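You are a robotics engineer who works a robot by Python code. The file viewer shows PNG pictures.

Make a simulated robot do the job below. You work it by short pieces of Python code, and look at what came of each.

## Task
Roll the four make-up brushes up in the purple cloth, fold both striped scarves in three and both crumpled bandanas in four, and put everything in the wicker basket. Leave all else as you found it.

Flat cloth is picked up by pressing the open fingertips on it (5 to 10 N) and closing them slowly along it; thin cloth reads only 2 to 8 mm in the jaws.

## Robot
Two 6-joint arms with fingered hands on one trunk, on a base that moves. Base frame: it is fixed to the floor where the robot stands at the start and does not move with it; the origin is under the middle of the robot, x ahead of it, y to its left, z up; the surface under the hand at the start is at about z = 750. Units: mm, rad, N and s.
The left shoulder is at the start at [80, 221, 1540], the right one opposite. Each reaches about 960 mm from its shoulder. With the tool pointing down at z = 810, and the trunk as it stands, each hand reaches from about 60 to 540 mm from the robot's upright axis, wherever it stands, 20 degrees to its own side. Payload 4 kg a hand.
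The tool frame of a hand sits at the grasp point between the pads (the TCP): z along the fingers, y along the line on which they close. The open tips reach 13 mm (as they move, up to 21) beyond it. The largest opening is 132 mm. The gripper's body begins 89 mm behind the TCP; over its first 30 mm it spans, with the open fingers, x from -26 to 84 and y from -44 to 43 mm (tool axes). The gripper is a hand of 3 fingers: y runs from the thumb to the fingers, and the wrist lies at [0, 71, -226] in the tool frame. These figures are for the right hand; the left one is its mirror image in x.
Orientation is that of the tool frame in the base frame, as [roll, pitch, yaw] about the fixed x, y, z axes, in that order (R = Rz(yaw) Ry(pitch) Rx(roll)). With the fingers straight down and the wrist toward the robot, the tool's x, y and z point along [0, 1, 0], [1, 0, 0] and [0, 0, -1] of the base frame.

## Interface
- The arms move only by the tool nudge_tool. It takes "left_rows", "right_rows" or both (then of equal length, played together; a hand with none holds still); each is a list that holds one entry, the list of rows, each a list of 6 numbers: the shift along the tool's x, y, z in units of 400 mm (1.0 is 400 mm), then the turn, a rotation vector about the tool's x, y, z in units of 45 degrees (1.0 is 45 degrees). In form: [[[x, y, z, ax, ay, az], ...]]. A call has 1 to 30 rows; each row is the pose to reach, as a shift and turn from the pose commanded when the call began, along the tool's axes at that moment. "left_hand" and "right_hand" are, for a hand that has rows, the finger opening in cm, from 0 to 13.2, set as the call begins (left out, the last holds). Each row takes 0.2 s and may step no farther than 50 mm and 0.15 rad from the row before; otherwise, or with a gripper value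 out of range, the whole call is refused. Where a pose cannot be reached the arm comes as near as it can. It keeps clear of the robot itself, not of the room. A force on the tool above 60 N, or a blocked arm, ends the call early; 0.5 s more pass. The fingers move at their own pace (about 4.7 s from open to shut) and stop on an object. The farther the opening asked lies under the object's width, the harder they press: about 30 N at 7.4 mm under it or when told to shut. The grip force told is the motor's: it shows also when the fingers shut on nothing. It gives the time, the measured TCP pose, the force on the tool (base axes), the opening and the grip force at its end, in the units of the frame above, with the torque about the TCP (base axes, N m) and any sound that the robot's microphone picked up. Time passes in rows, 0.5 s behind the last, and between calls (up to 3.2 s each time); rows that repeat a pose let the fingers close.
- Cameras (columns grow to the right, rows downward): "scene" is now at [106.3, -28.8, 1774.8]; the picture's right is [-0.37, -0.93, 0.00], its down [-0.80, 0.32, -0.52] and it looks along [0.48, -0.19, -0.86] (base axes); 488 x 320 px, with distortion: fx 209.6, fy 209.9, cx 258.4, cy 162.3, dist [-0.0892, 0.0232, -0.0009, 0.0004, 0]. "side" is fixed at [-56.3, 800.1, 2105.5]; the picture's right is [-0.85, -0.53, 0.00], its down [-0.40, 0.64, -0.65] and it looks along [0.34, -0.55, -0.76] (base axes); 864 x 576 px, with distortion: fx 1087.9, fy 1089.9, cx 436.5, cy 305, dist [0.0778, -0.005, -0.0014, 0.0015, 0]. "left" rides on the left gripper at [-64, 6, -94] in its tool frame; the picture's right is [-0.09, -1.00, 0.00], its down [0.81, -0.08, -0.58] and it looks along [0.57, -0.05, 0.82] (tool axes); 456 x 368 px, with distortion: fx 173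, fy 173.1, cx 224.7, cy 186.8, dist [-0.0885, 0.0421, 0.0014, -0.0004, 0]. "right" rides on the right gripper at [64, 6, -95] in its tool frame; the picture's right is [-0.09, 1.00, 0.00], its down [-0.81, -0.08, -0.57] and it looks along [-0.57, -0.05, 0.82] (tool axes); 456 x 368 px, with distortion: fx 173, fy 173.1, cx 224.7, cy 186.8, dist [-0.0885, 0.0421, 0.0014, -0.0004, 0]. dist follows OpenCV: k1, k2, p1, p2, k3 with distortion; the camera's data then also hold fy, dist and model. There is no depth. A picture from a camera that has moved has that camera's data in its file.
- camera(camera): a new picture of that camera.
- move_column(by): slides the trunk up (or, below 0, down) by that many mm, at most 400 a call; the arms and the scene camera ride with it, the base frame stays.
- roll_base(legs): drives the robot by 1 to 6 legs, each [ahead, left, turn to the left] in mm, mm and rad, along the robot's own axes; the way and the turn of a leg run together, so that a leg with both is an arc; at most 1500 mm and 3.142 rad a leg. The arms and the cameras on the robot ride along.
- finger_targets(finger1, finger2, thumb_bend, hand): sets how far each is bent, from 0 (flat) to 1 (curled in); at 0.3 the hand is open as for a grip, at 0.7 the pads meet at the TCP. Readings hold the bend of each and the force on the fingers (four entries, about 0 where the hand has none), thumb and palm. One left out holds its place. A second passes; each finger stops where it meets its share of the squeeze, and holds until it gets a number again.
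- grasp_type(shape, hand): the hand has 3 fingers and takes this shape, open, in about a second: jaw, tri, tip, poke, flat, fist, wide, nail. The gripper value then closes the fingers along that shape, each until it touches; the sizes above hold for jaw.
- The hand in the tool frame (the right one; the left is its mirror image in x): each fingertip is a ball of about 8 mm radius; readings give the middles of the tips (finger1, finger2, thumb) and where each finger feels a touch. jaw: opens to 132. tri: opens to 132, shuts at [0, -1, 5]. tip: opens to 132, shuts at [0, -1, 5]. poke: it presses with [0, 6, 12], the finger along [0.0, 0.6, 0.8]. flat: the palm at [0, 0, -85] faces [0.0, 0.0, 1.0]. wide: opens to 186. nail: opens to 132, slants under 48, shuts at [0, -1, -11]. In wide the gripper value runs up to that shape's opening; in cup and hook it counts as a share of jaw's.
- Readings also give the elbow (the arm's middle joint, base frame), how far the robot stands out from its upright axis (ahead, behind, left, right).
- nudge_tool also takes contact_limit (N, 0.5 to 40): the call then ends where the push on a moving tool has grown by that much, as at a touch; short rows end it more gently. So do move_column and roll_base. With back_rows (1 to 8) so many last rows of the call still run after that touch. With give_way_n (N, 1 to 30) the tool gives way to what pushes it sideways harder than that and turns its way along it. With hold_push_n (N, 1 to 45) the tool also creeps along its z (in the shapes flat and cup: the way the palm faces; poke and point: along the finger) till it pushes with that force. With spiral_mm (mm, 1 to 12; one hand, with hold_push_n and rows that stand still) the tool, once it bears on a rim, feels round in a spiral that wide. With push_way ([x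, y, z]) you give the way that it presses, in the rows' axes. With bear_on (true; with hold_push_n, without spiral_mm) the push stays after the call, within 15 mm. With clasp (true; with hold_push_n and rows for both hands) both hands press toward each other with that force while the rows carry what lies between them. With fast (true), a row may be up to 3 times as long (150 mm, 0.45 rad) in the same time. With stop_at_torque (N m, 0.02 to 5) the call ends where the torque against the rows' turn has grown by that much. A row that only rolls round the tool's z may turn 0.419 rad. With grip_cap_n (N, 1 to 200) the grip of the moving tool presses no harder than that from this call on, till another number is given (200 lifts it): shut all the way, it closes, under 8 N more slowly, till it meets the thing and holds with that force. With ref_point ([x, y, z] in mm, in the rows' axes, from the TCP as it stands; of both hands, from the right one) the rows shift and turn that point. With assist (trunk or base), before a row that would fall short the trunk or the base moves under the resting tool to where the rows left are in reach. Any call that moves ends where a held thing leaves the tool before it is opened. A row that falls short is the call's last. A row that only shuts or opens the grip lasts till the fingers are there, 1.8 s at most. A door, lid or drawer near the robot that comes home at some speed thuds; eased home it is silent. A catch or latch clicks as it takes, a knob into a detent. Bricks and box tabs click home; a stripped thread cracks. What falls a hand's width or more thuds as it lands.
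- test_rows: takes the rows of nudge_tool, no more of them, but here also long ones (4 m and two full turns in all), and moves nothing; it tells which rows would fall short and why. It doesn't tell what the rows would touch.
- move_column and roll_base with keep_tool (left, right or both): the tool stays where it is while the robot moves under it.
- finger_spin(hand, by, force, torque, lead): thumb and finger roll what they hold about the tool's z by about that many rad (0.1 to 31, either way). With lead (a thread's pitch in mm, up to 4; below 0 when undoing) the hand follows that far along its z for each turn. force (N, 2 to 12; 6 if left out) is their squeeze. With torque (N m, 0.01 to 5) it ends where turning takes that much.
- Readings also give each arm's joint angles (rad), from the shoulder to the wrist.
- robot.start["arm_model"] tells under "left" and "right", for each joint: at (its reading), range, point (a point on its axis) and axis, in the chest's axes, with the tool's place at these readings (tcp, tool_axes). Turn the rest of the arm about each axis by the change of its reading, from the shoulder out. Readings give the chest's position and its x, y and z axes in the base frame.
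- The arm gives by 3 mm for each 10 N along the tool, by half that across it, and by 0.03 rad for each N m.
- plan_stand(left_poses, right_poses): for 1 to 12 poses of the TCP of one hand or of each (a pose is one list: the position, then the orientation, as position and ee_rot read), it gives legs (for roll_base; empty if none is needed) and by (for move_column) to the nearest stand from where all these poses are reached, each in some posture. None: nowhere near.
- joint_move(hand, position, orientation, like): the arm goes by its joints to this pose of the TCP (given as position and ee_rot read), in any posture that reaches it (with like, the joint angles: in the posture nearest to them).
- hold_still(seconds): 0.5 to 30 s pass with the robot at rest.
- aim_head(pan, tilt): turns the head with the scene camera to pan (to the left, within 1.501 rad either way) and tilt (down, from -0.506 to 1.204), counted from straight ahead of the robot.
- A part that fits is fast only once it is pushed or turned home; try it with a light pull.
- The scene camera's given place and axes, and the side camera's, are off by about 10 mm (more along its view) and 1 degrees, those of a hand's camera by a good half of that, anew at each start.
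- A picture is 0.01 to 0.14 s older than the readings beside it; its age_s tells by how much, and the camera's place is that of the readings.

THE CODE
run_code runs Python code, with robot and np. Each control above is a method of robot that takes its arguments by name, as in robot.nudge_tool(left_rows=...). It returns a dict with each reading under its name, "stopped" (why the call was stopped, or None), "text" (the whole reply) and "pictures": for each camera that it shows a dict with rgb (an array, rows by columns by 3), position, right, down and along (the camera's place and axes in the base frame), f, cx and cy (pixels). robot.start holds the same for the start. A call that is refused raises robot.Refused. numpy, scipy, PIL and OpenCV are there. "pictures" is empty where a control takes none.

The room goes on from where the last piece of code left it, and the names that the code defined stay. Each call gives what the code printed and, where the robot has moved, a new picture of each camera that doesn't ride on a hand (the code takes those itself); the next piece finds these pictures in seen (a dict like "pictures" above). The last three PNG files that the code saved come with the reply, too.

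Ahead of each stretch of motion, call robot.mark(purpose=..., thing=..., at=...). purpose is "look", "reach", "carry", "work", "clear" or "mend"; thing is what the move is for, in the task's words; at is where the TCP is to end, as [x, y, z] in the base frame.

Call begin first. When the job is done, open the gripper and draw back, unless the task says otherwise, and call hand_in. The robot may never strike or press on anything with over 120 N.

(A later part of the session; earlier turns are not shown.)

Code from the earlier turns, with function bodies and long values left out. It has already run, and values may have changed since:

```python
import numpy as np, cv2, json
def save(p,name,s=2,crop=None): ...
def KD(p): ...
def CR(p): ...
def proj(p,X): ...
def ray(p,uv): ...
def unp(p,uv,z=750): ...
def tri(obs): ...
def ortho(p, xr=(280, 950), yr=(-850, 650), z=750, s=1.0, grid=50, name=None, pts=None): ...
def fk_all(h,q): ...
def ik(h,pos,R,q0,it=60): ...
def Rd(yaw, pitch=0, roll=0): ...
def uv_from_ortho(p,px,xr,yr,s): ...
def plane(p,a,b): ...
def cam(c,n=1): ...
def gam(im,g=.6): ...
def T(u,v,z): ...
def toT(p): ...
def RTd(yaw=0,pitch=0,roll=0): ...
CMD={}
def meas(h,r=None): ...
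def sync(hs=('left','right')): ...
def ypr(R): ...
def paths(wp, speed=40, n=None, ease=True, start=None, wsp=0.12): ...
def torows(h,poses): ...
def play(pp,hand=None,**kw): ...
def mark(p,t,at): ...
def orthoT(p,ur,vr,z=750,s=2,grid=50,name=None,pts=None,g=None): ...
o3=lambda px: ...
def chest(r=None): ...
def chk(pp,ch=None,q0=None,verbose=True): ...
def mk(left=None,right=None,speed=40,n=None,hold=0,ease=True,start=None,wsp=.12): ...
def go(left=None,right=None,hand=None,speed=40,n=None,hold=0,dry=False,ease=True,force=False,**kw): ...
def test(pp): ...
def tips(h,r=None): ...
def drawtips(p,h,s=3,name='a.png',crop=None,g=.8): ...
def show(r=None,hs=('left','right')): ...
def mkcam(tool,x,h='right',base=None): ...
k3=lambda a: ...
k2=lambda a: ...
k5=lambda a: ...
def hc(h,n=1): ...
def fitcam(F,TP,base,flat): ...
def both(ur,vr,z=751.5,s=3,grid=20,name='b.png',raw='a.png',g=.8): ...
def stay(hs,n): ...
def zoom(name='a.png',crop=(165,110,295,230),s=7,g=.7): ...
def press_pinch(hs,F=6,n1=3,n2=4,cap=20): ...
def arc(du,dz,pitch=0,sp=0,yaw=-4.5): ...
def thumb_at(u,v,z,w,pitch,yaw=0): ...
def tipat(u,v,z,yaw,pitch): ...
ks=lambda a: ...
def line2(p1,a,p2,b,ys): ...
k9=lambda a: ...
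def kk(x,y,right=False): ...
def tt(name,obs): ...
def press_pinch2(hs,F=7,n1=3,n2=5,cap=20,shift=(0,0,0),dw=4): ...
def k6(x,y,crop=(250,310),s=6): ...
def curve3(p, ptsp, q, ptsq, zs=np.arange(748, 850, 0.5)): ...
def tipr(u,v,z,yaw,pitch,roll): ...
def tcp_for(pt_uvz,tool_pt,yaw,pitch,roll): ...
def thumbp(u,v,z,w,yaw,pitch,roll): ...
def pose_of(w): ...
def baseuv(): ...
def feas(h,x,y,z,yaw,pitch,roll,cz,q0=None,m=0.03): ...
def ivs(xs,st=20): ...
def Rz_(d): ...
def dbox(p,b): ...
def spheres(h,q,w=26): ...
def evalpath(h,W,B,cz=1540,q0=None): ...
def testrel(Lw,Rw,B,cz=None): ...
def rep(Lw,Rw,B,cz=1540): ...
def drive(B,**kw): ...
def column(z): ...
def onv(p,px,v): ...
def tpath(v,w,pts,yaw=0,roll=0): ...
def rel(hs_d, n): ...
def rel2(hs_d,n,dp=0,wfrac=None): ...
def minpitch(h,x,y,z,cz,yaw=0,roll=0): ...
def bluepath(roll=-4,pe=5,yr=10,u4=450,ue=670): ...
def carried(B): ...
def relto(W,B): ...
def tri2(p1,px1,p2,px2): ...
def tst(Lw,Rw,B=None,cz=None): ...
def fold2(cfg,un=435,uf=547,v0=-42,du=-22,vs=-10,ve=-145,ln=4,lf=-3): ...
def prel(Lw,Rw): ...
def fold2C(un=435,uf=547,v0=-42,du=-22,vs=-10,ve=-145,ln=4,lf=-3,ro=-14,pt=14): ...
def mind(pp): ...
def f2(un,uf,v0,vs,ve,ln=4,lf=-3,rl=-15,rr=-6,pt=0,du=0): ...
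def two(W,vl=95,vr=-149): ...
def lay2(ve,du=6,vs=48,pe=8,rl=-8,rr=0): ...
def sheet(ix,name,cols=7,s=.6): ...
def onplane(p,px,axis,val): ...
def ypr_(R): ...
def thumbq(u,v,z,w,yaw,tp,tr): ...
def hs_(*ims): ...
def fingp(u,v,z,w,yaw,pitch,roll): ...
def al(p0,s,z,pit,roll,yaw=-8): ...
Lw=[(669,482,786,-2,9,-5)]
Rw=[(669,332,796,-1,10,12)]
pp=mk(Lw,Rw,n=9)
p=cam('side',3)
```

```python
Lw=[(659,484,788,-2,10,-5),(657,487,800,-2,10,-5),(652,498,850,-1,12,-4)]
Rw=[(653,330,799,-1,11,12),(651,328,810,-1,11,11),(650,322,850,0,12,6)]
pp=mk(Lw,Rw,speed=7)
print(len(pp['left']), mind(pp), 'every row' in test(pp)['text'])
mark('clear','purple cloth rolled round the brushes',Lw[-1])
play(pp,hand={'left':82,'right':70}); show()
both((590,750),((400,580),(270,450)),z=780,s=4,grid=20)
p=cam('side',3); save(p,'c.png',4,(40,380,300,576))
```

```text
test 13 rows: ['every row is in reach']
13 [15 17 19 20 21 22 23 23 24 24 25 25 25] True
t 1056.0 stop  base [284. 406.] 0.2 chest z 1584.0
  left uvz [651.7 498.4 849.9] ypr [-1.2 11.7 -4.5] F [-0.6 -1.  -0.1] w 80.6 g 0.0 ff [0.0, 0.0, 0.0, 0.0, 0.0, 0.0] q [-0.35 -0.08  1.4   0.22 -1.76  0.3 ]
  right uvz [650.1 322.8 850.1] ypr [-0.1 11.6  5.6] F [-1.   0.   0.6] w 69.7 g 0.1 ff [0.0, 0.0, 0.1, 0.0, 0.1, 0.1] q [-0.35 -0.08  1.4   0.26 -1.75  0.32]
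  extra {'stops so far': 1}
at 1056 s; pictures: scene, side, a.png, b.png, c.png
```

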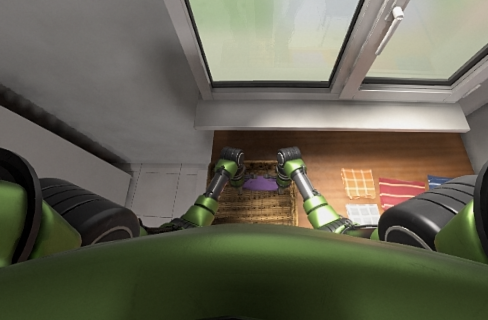

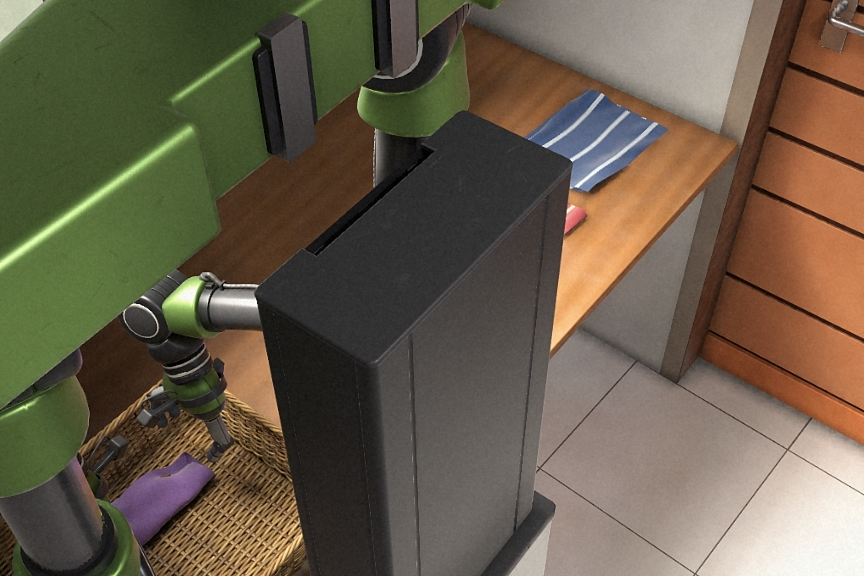

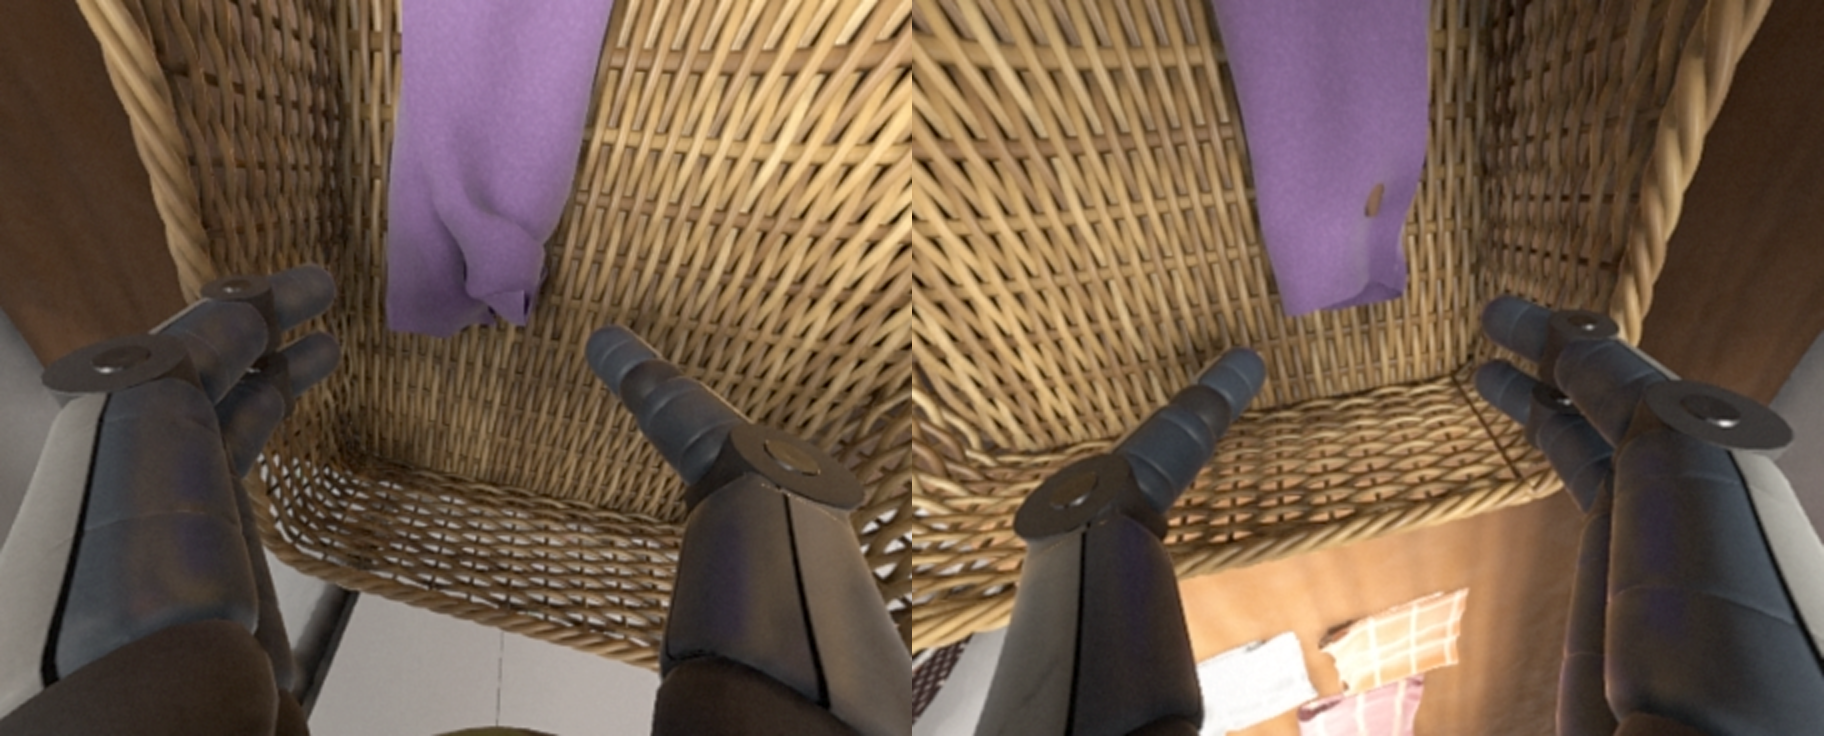

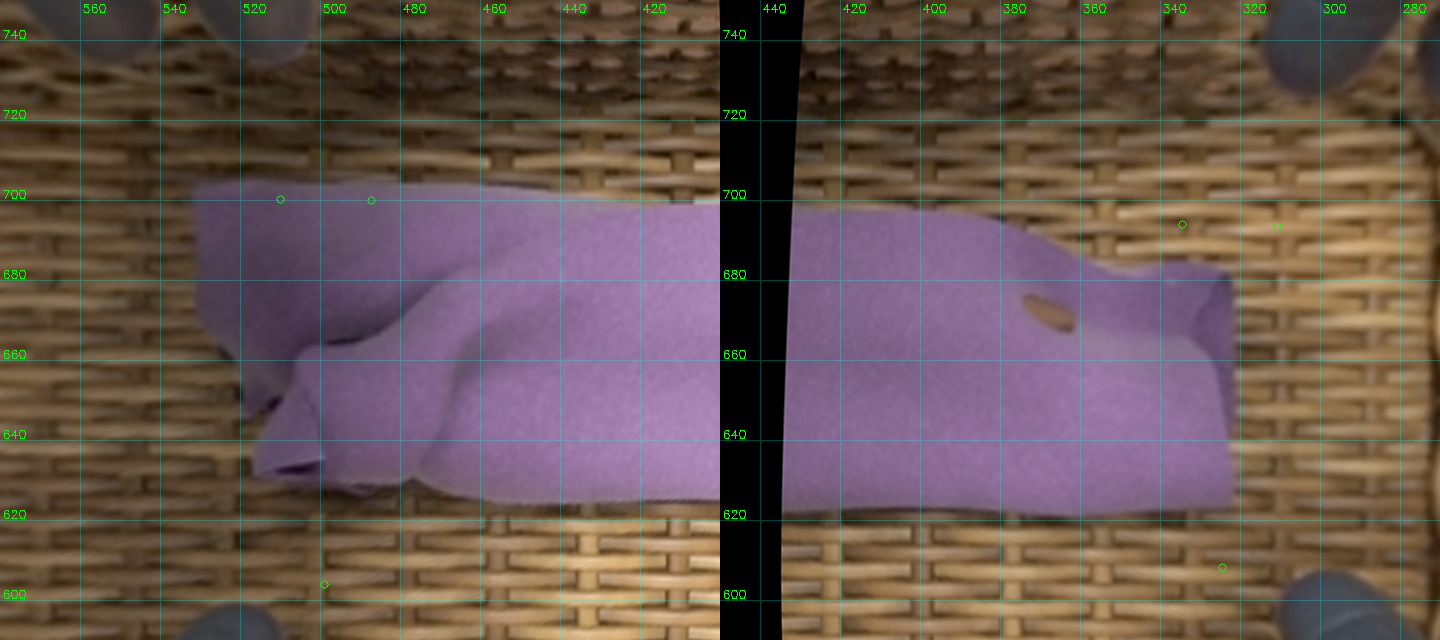

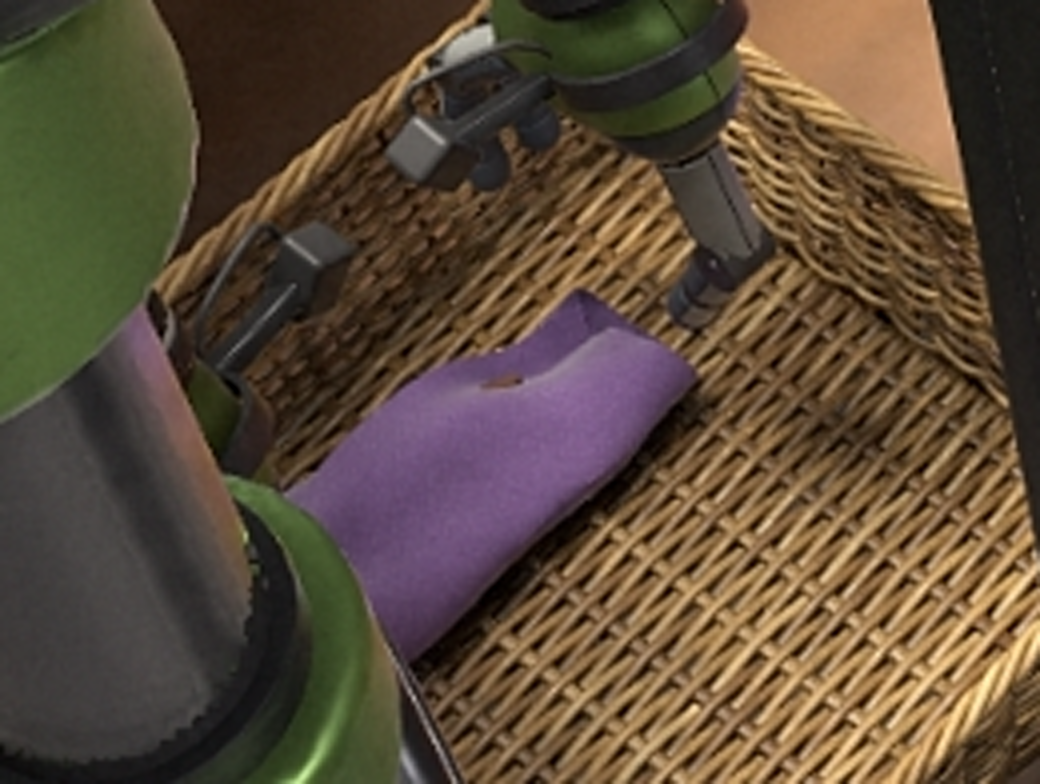

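```python
W=40
def parts(w,W):
    R=Rd(*w[3:]); p=np.array(w[:3])
    return {n:np.round(p+R@np.array(t)) for n,t in (('f1',[12,W/2+8.5,4.6]),('f2',[-12,W/2+8.5,4.6]),('dj',[0,W/2+28,-20]),('kn',[0,W/2*.6+56,-46]),('tk',[0,-W/2*.6-52,-46]))}
Lw=[thumbp(600,492,810,W,0,24,-9),thumbp(606,490,777,W,0,32,-12),thumbp(640,490,776,W,0,32,-12),thumbp(664,490,777,W,0,32,-12)]
Rw=[thumbp(600,350,810,W,0,24,10),thumbp(606,362,777,W,0,32,15),thumbp(640,362,776,W,0,32,15),thumbp(664,362,777,W,0,32,15)]
pp=mk(Lw,Rw,speed=9)
print(len(pp['left']), mind(pp), 'every row' in test(pp)['text']); print(np.round(Lw),np.round(Rw))
print(parts(Lw[-1],W)); print(parts(Rw[-1],W)); print(parts(Rw[1],W))
b,hd=baseuv(); print(tst(Lw,Rw,None,1584))
```

```text
test 17 rows: ['every row is in reach']
17 [23 20 17 14 12 11 10 10 11 12 12 12 12 12 12 12 12] True
[[624. 494. 825.   0.  24.  -9.]
 [628. 494. 795.   0.  32. -12.]
 [662. 494. 794.   0.  32. -12.]
 [686. 494. 795.   0.  32. -12.]] [[624. 347. 825.   0.  24.  10.]
 [628. 357. 795.   0.  32.  15.]
 [662. 357. 794.   0.  32.  15.]
 [686. 357. 795.   0.  32.  15.]]
{'f1': array([712., 508., 804.]), 'f2': array([712., 485., 809.]), 'dj': array([716., 503., 837.]), 'kn': array([719., 510., 869.]), 'tk': array([607., 495., 800.])}
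{'f1': array([712., 366., 809.]), 'f2': array([712., 343., 803.]), 'dj': array([716., 346., 836.]), 'kn': array([719., 338., 868.]), 'tk': array([607., 356., 800.])}
{'f1': array([654., 366., 809.]), 'f2': array([654., 343., 803.]), 'dj': array([658., 346., 836.]), 'kn': array([661., 338., 868.]), 'tk': array([549., 356., 800.])}
['every row is in reach']
at 1056 s; pictures: scene, side
```

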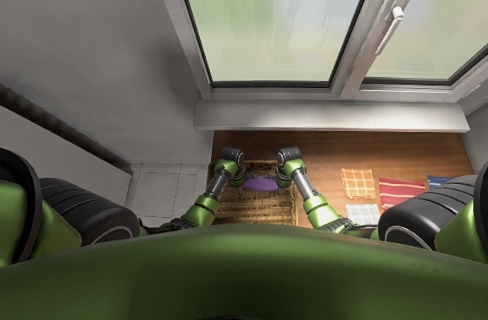

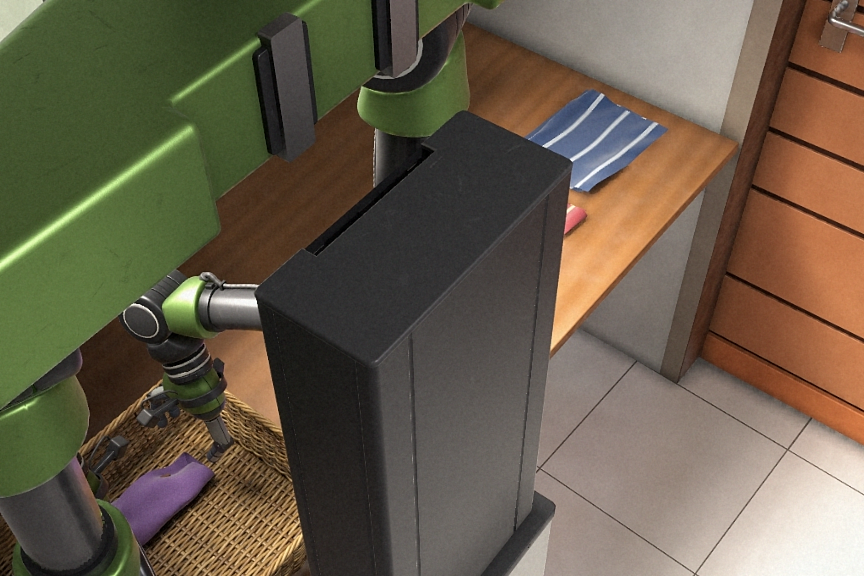

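```python
W=40
Lw=[thumbp(600,492,812,W,0,24,-10),thumbp(607,490,777,W,0,32,-13)]
Rw=[thumbp(600,348,812,W,0,24,11),thumbp(607,362,777,W,0,32,16)]
pp=mk(Lw,Rw,speed=10)
print(len(pp['left']), mind(pp)); assert mind(pp).min()>=11
mark('work','purple cloth rolled round the brushes',thumbp(664,490,777,W,0,32,-13))
play(pp,hand={'left':W,'right':W})
Lw=[thumbp(664,490,777,W,0,32,-13)]
Rw=[thumbp(664,362,777,W,0,32,16)]
pp=mk(Lw,Rw,speed=6)
play(pp,contact_limit=4); show()
both((600,760),((400,580),(270,450)),z=785,s=4,grid=20)
p=cam('side',3); save(p,'c.png',4,(40,380,300,576))
```

```text
10 [24 22 20 18 17 17 16 16 16 16]
t 1061.6 stop  base [284. 406.] 0.2 chest z 1584.0
  left uvz [686.2 494.5 795.3] ypr [  0.1  32.  -13.3] F [-2.7 -0.7  2.1] w 39.3 g 0.1 ff [0.0, 0.1, 0.0, 0.1, 0.0, 0.1] q [-0.3  -0.13  1.23  0.28 -1.18  0.16]
  right uvz [686.1 357.7 795.1] ypr [-0.1 31.8 15.6] F [-0.6 -0.2  1.4] w 38.9 g 0.0 ff [0.0, 0.1, 0.0, 0.1, 0.1, 0.1] q [-0.4  -0.1   1.2   0.34 -1.14  0.23]
  extra {'stops so far': 1}
at 1063 s; pictures: scene, side, a.png, b.png, c.png
```

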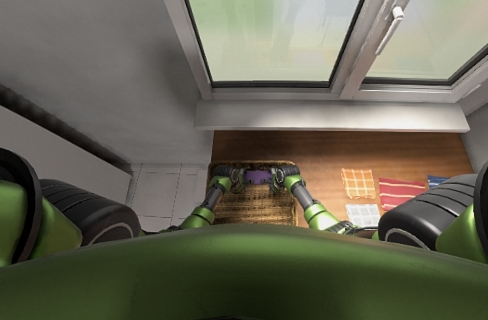

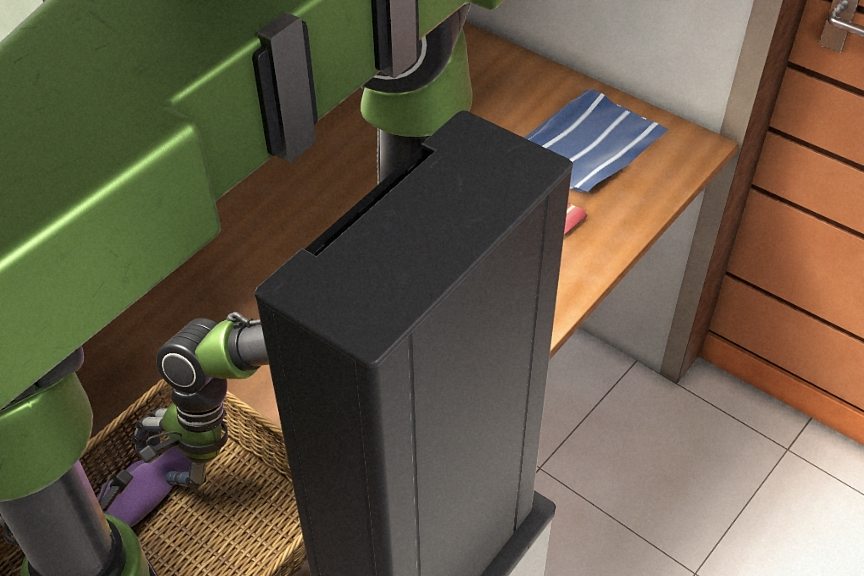

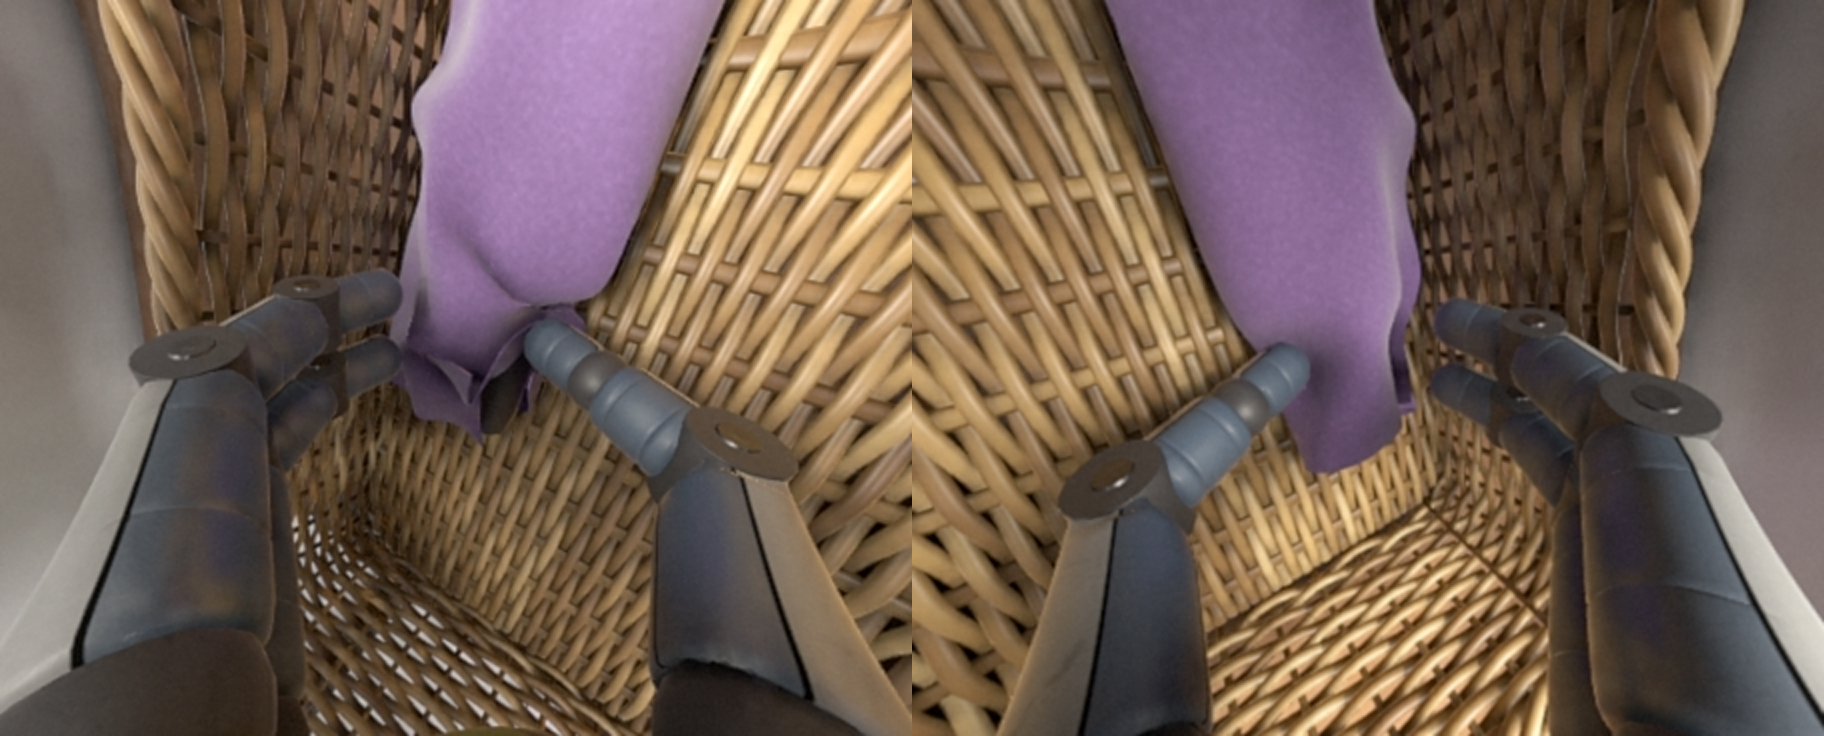

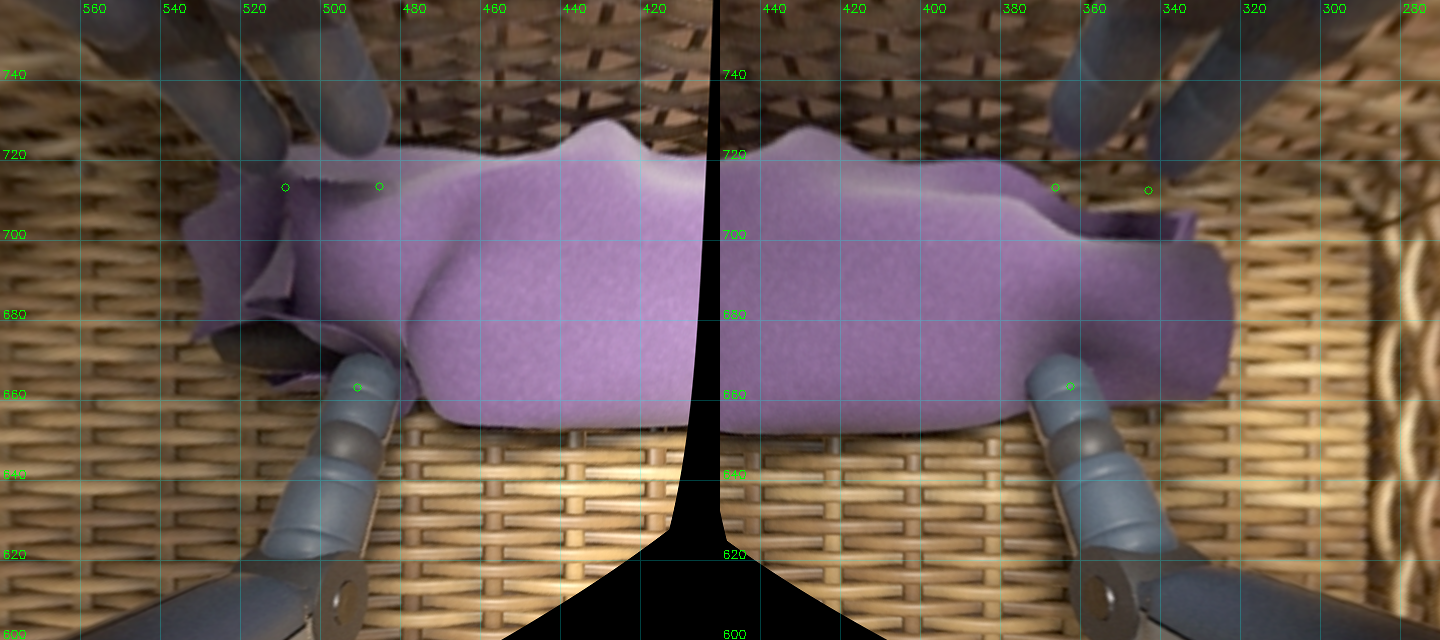

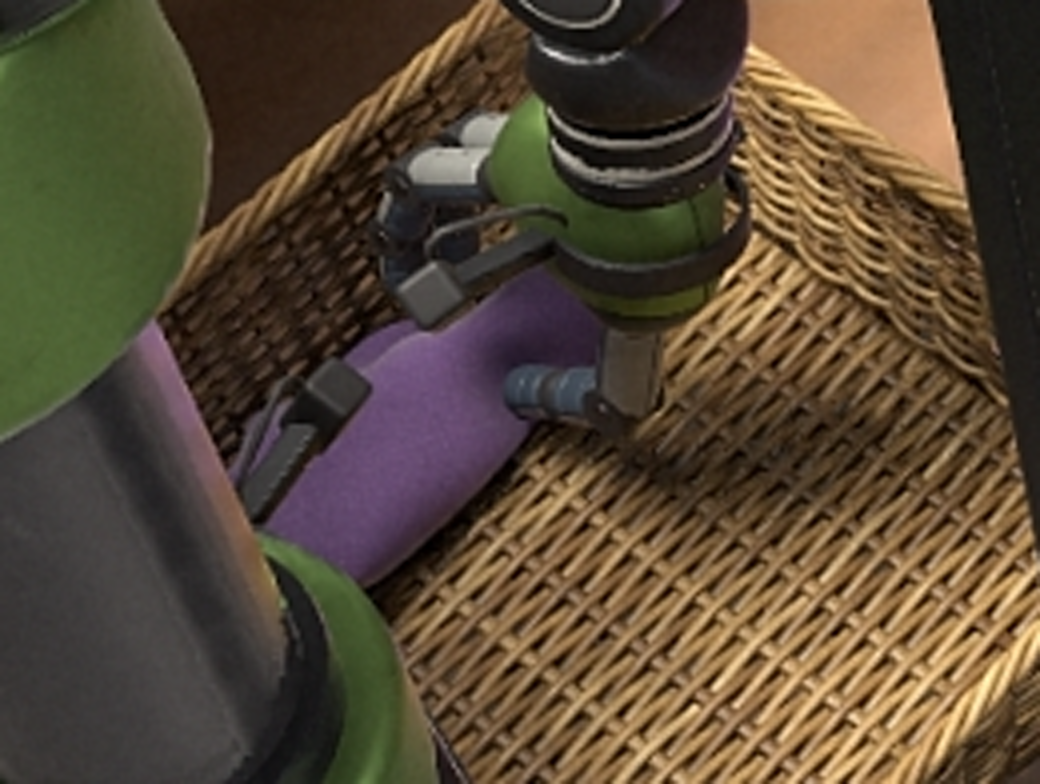

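```python
l=hc('left',8); q=dict(l); q['rgb']=gam(l['rgb'],.55); save(q,'a.png',9,(185,115,315,230))
print(np.round(toT(l['position'])))
```

```text
[645. 461. 890.]
at 1063 s; pictures: a.png
```

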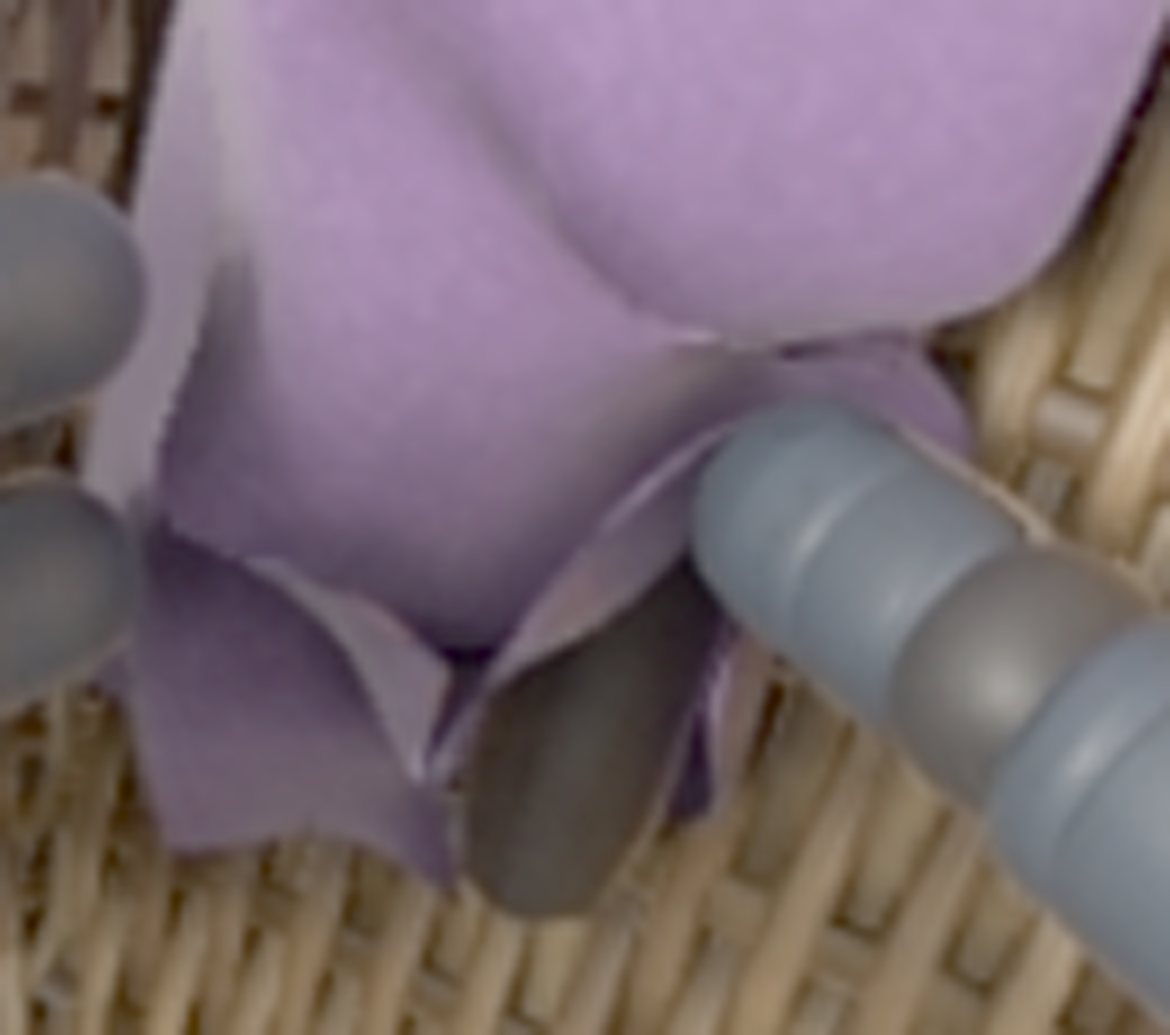

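```python
W=40
Lw=[thumbp(646,495,779,W,0,32,-13),thumbp(640,520,790,W,0,31,-9),thumbp(645,552,797,W,0,30,-4)]
pp=mk(Lw,None,speed=9); pp['right']=[CMD['right']]*len(pp['left'])
print(len(pp['left']), mind(pp)); assert mind(pp).min()>=11
mark('mend','make-up brush',Lw[-1])
play({'left':pp['left']}); show()
both((600,760),((420,600),(270,450)),z=785,s=4,grid=20)
l=hc('left',6); q=dict(l); q['rgb']=gam(l['rgb'],.55); save(q,'c.png',6,(170,0,350,180))
```

```text
11 [17 19 24 27 33 40 45 50 56 60 63]
t 1065.9 stop  base [284. 406.] 0.2 chest z 1584.0
  left uvz [667.9 553.9 814.8] ypr [ 0.3 29.9 -4.1] F [-1.5 -0.7  1.8] w 39.3 g 0.1 ff [0.0, 0.0, 0.1, 0.0, 0.0, 0.0] q [-0.22 -0.22  1.4   0.11 -1.34  0.18]
  right uvz [686.2 357.7 795.1] ypr [-0.1 31.8 15.6] F [-0.6  0.1  1.1] w 38.9 g 0.0 ff [0.0, 0.0, 0.1, 0.1, 0.0, 0.0] q [-0.4  -0.1   1.2   0.34 -1.14  0.23]
  extra {'stops so far': 1}
at 1066 s; pictures: scene, side, a.png, b.png, c.png
```

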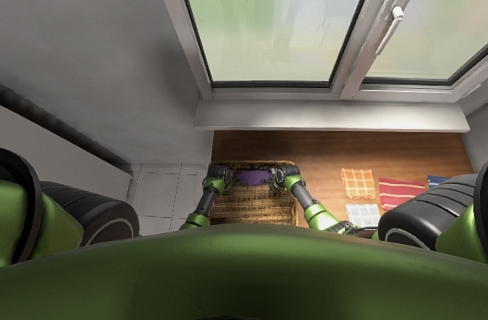

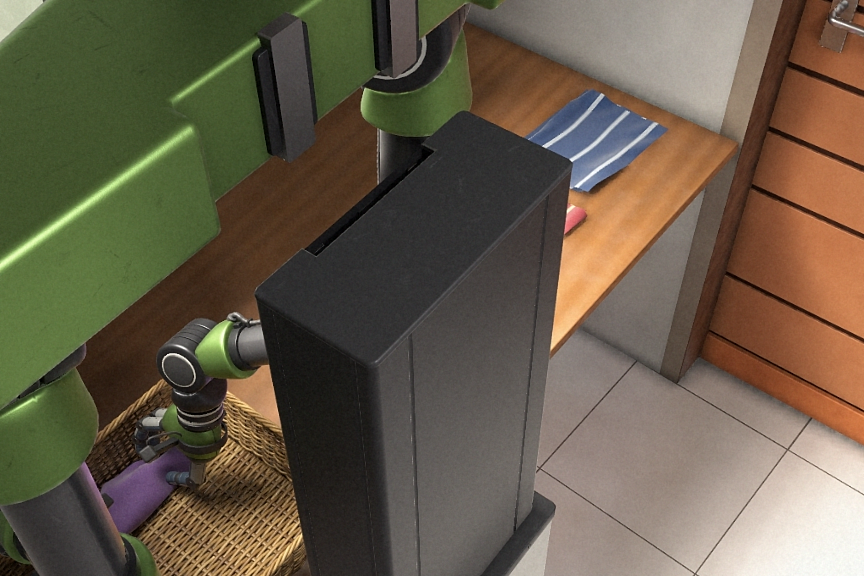

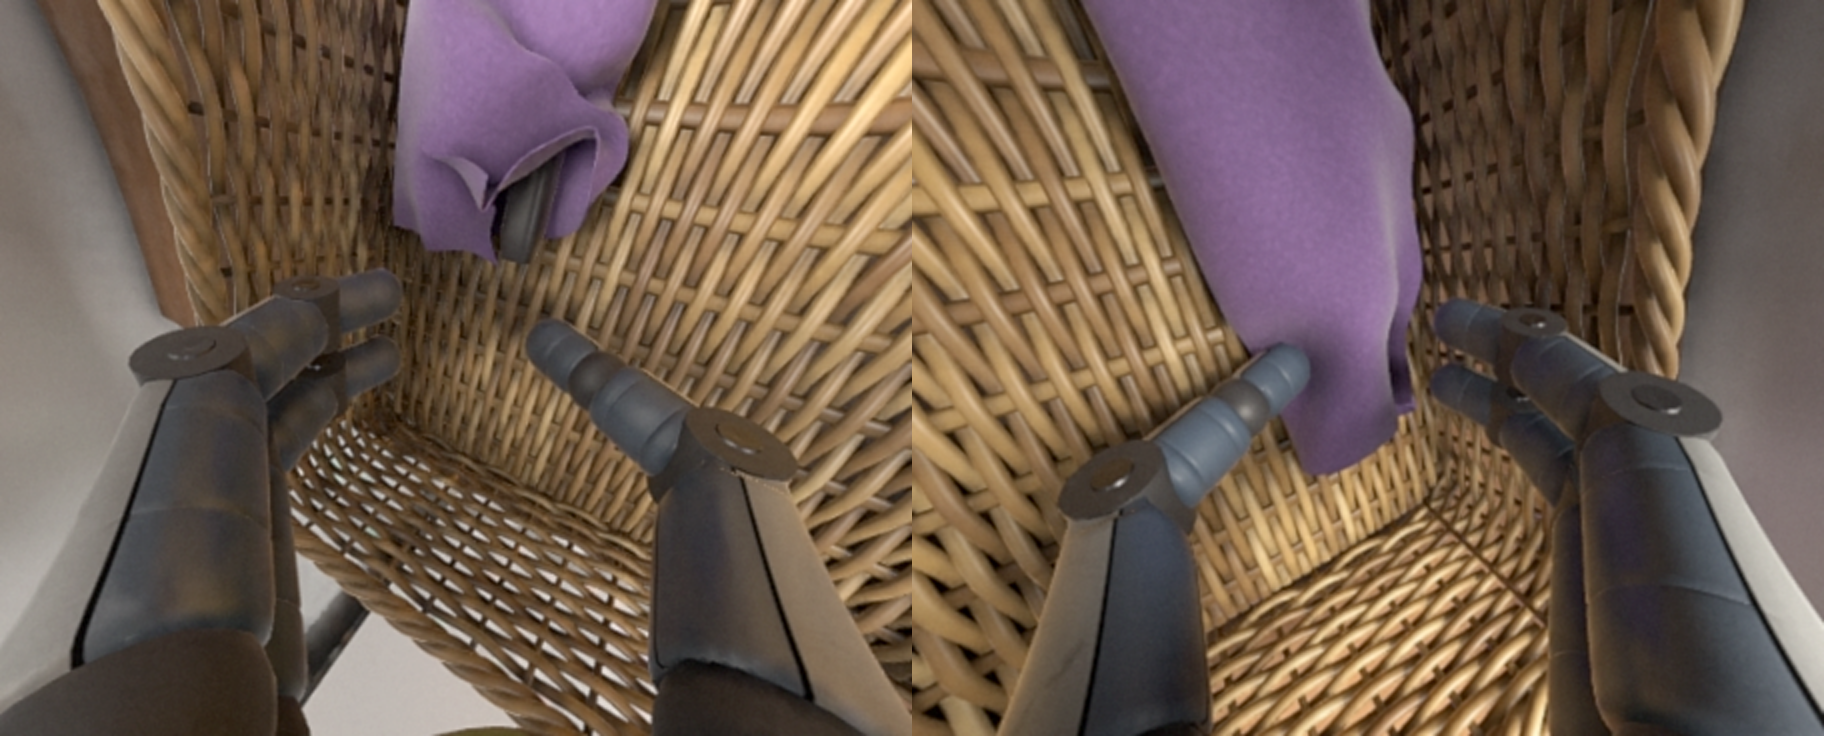

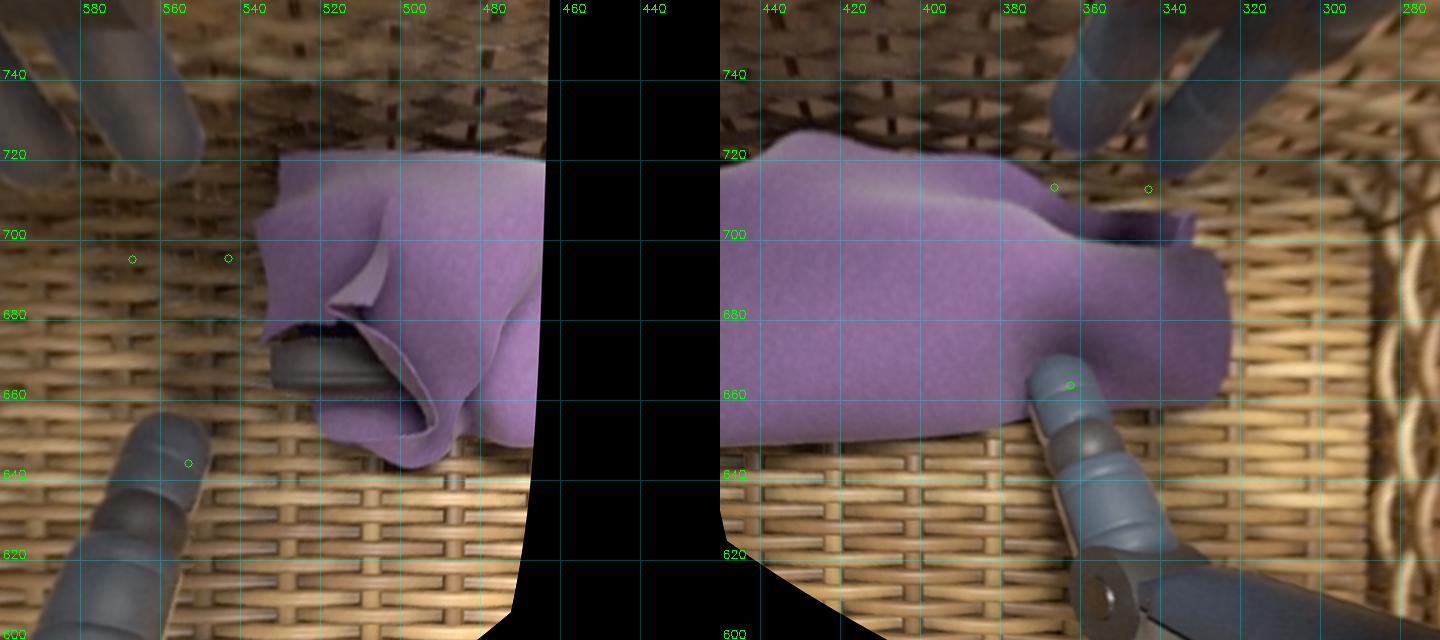

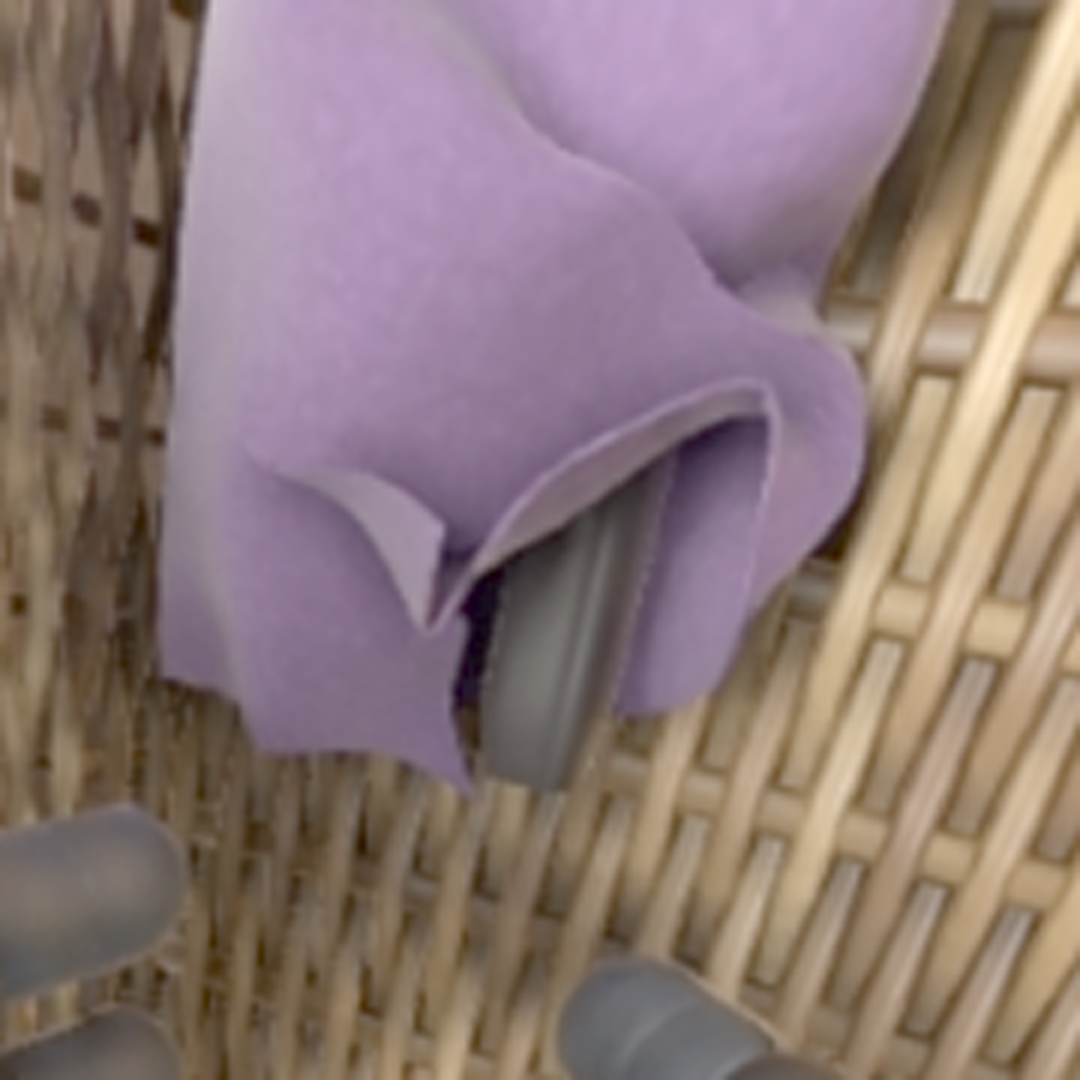

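```python
W=40
Lw=[thumbp(660,560,792,W,-28,24,-14),thumbp(669,553,778,W,-52,18,-22),thumbp(671,535,777.5,W,-55,17,-23),thumbp(673,511,777.5,W,-55,17,-23)]
pp=mk(Lw,None,speed=7); pp['right']=[CMD['right']]*len(pp['left'])
print(len(pp['left']), mind(pp), 'every row' in test(pp)['text']); print(tst(Lw,None,None,1584))
for w in Lw: print(np.round(w),parts(w,W))
```

```text
test 15 rows: ['every row is in reach']
15 [64 68 72 76 82 86 90 93 88 81 76 70 64 58 55] True
['every row is in reach']
[681. 550. 809. -28.  24. -14.] {'f1': array([711., 550., 818.]), 'f2': array([701., 528., 818.]), 'dj': array([712., 537., 849.]), 'kn': array([717., 536., 881.]), 'tk': array([611., 584., 820.])}
[684. 536. 795. -52.  18. -22.] {'f1': array([711., 523., 805.]), 'f2': array([693., 507., 805.]), 'dj': array([706., 511., 836.]), 'kn': array([710., 507., 868.]), 'tk': array([633., 594., 806.])}
[685. 517. 795. -55.  17. -23.] {'f1': array([712., 503., 804.]), 'f2': array([693., 488., 804.]), 'dj': array([706., 491., 835.]), 'kn': array([709., 487., 868.]), 'tk': array([637., 578., 805.])}
[687. 493. 795. -55.  17. -23.] {'f1': array([714., 479., 804.]), 'f2': array([695., 464., 804.]), 'dj': array([708., 467., 835.]), 'kn': array([711., 463., 868.]), 'tk': array([639., 554., 805.])}
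at 1066 s; pictures: scene, side
```

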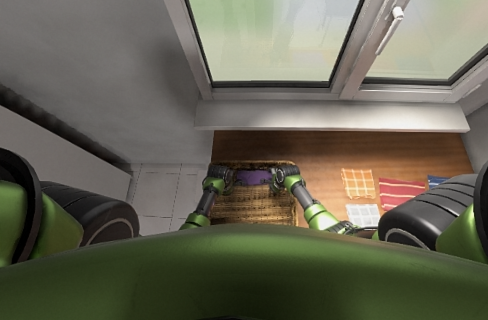

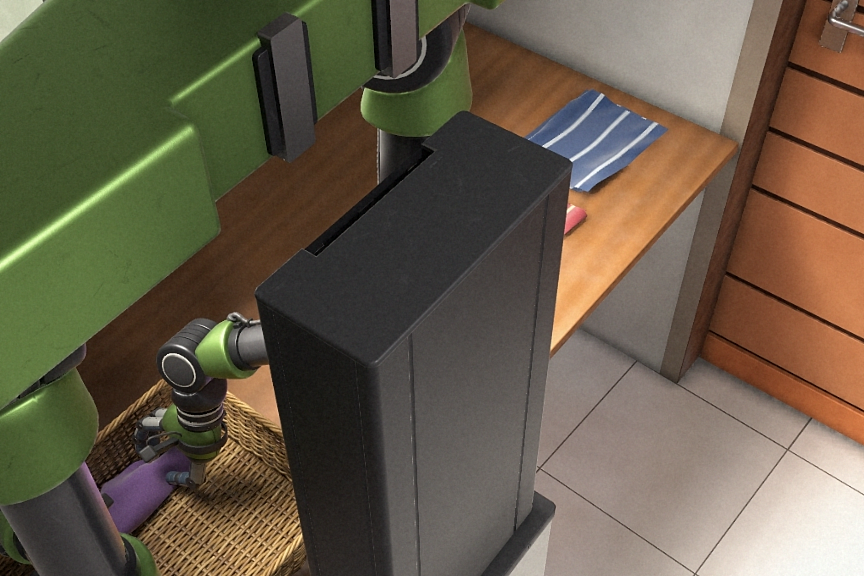

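```python
W=66
Lw=[thumbp(655,565,795,W,-36,22,-17),thumbp(670,552,778,W,-72,10,-28)]
pp=mk(Lw,None,speed=7); pp['right']=[CMD['right']]*len(pp['left'])
ok='every row' in test(pp)['text']; t2=tst(Lw+[thumbp(672,508,777,W,-72,10,-28)],None,None,1584)
print(len(pp['left']), mind(pp), ok, t2)
for w in Lw: print(np.round(w),parts(w,W))
assert ok and 'every' in t2[0]
mark('mend','make-up brush',Lw[-1])
play({'left':pp['left']},hand={'left':W}); show()
l=hc('left',6); q=dict(l); q['rgb']=gam(l['rgb'],.6); save(q,'a.png',3)
orthoT(l,(620,740),(440,600),776,6,20,'b.png',pts=toT(tips('left')),g=.6); print(np.round(toT(l['position'])))
```

```text
test 12 rows: ['every row is in reach']
12 [64 68 72 76 81 86 91 94 87 79 73 70] True ['every row is in reach']
[684. 547. 818. -36.  22. -17.] {'f1': array([724., 536., 833.]), 'f2': array([711., 516., 833.]), 'dj': array([723., 523., 864.]), 'kn': array([724., 523., 894.]), 'tk': array([613., 593., 826.])}
[682. 520. 802. -72.  10. -28.] {'f1': array([707., 489., 819.]), 'f2': array([684., 480., 819.]), 'dj': array([697., 480., 850.]), 'kn': array([697., 480., 880.]), 'tk': array([652., 600., 807.])}
t 1068.6 stop  base [284. 406.] 0.2 chest z 1584.0
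  left uvz [682.4 520.6 802. ] ypr [-71.6   9.9 -28.1] F [-1.1 -0.7  0.1] w 65.1 g 0.1 ff [0.1, 0.1, 0.1, 0.0, 0.0, 0.1] q [-0.2  -0.07  1.23 -0.16 -1.25 -0.96]
  right uvz [686.3 357.7 795.1] ypr [-0.1 31.8 15.6] F [-0.2 -0.2  1.3] w 38.9 g 0.0 ff [0.0, 0.0, 0.0, 0.0, 0.0, 0.0] q [-0.4  -0.1   1.2   0.34 -1.14  0.23]
  extra {'stops so far': 1}
[618. 538. 888.]
at 1069 s; pictures: scene, side, a.png, b.png
```

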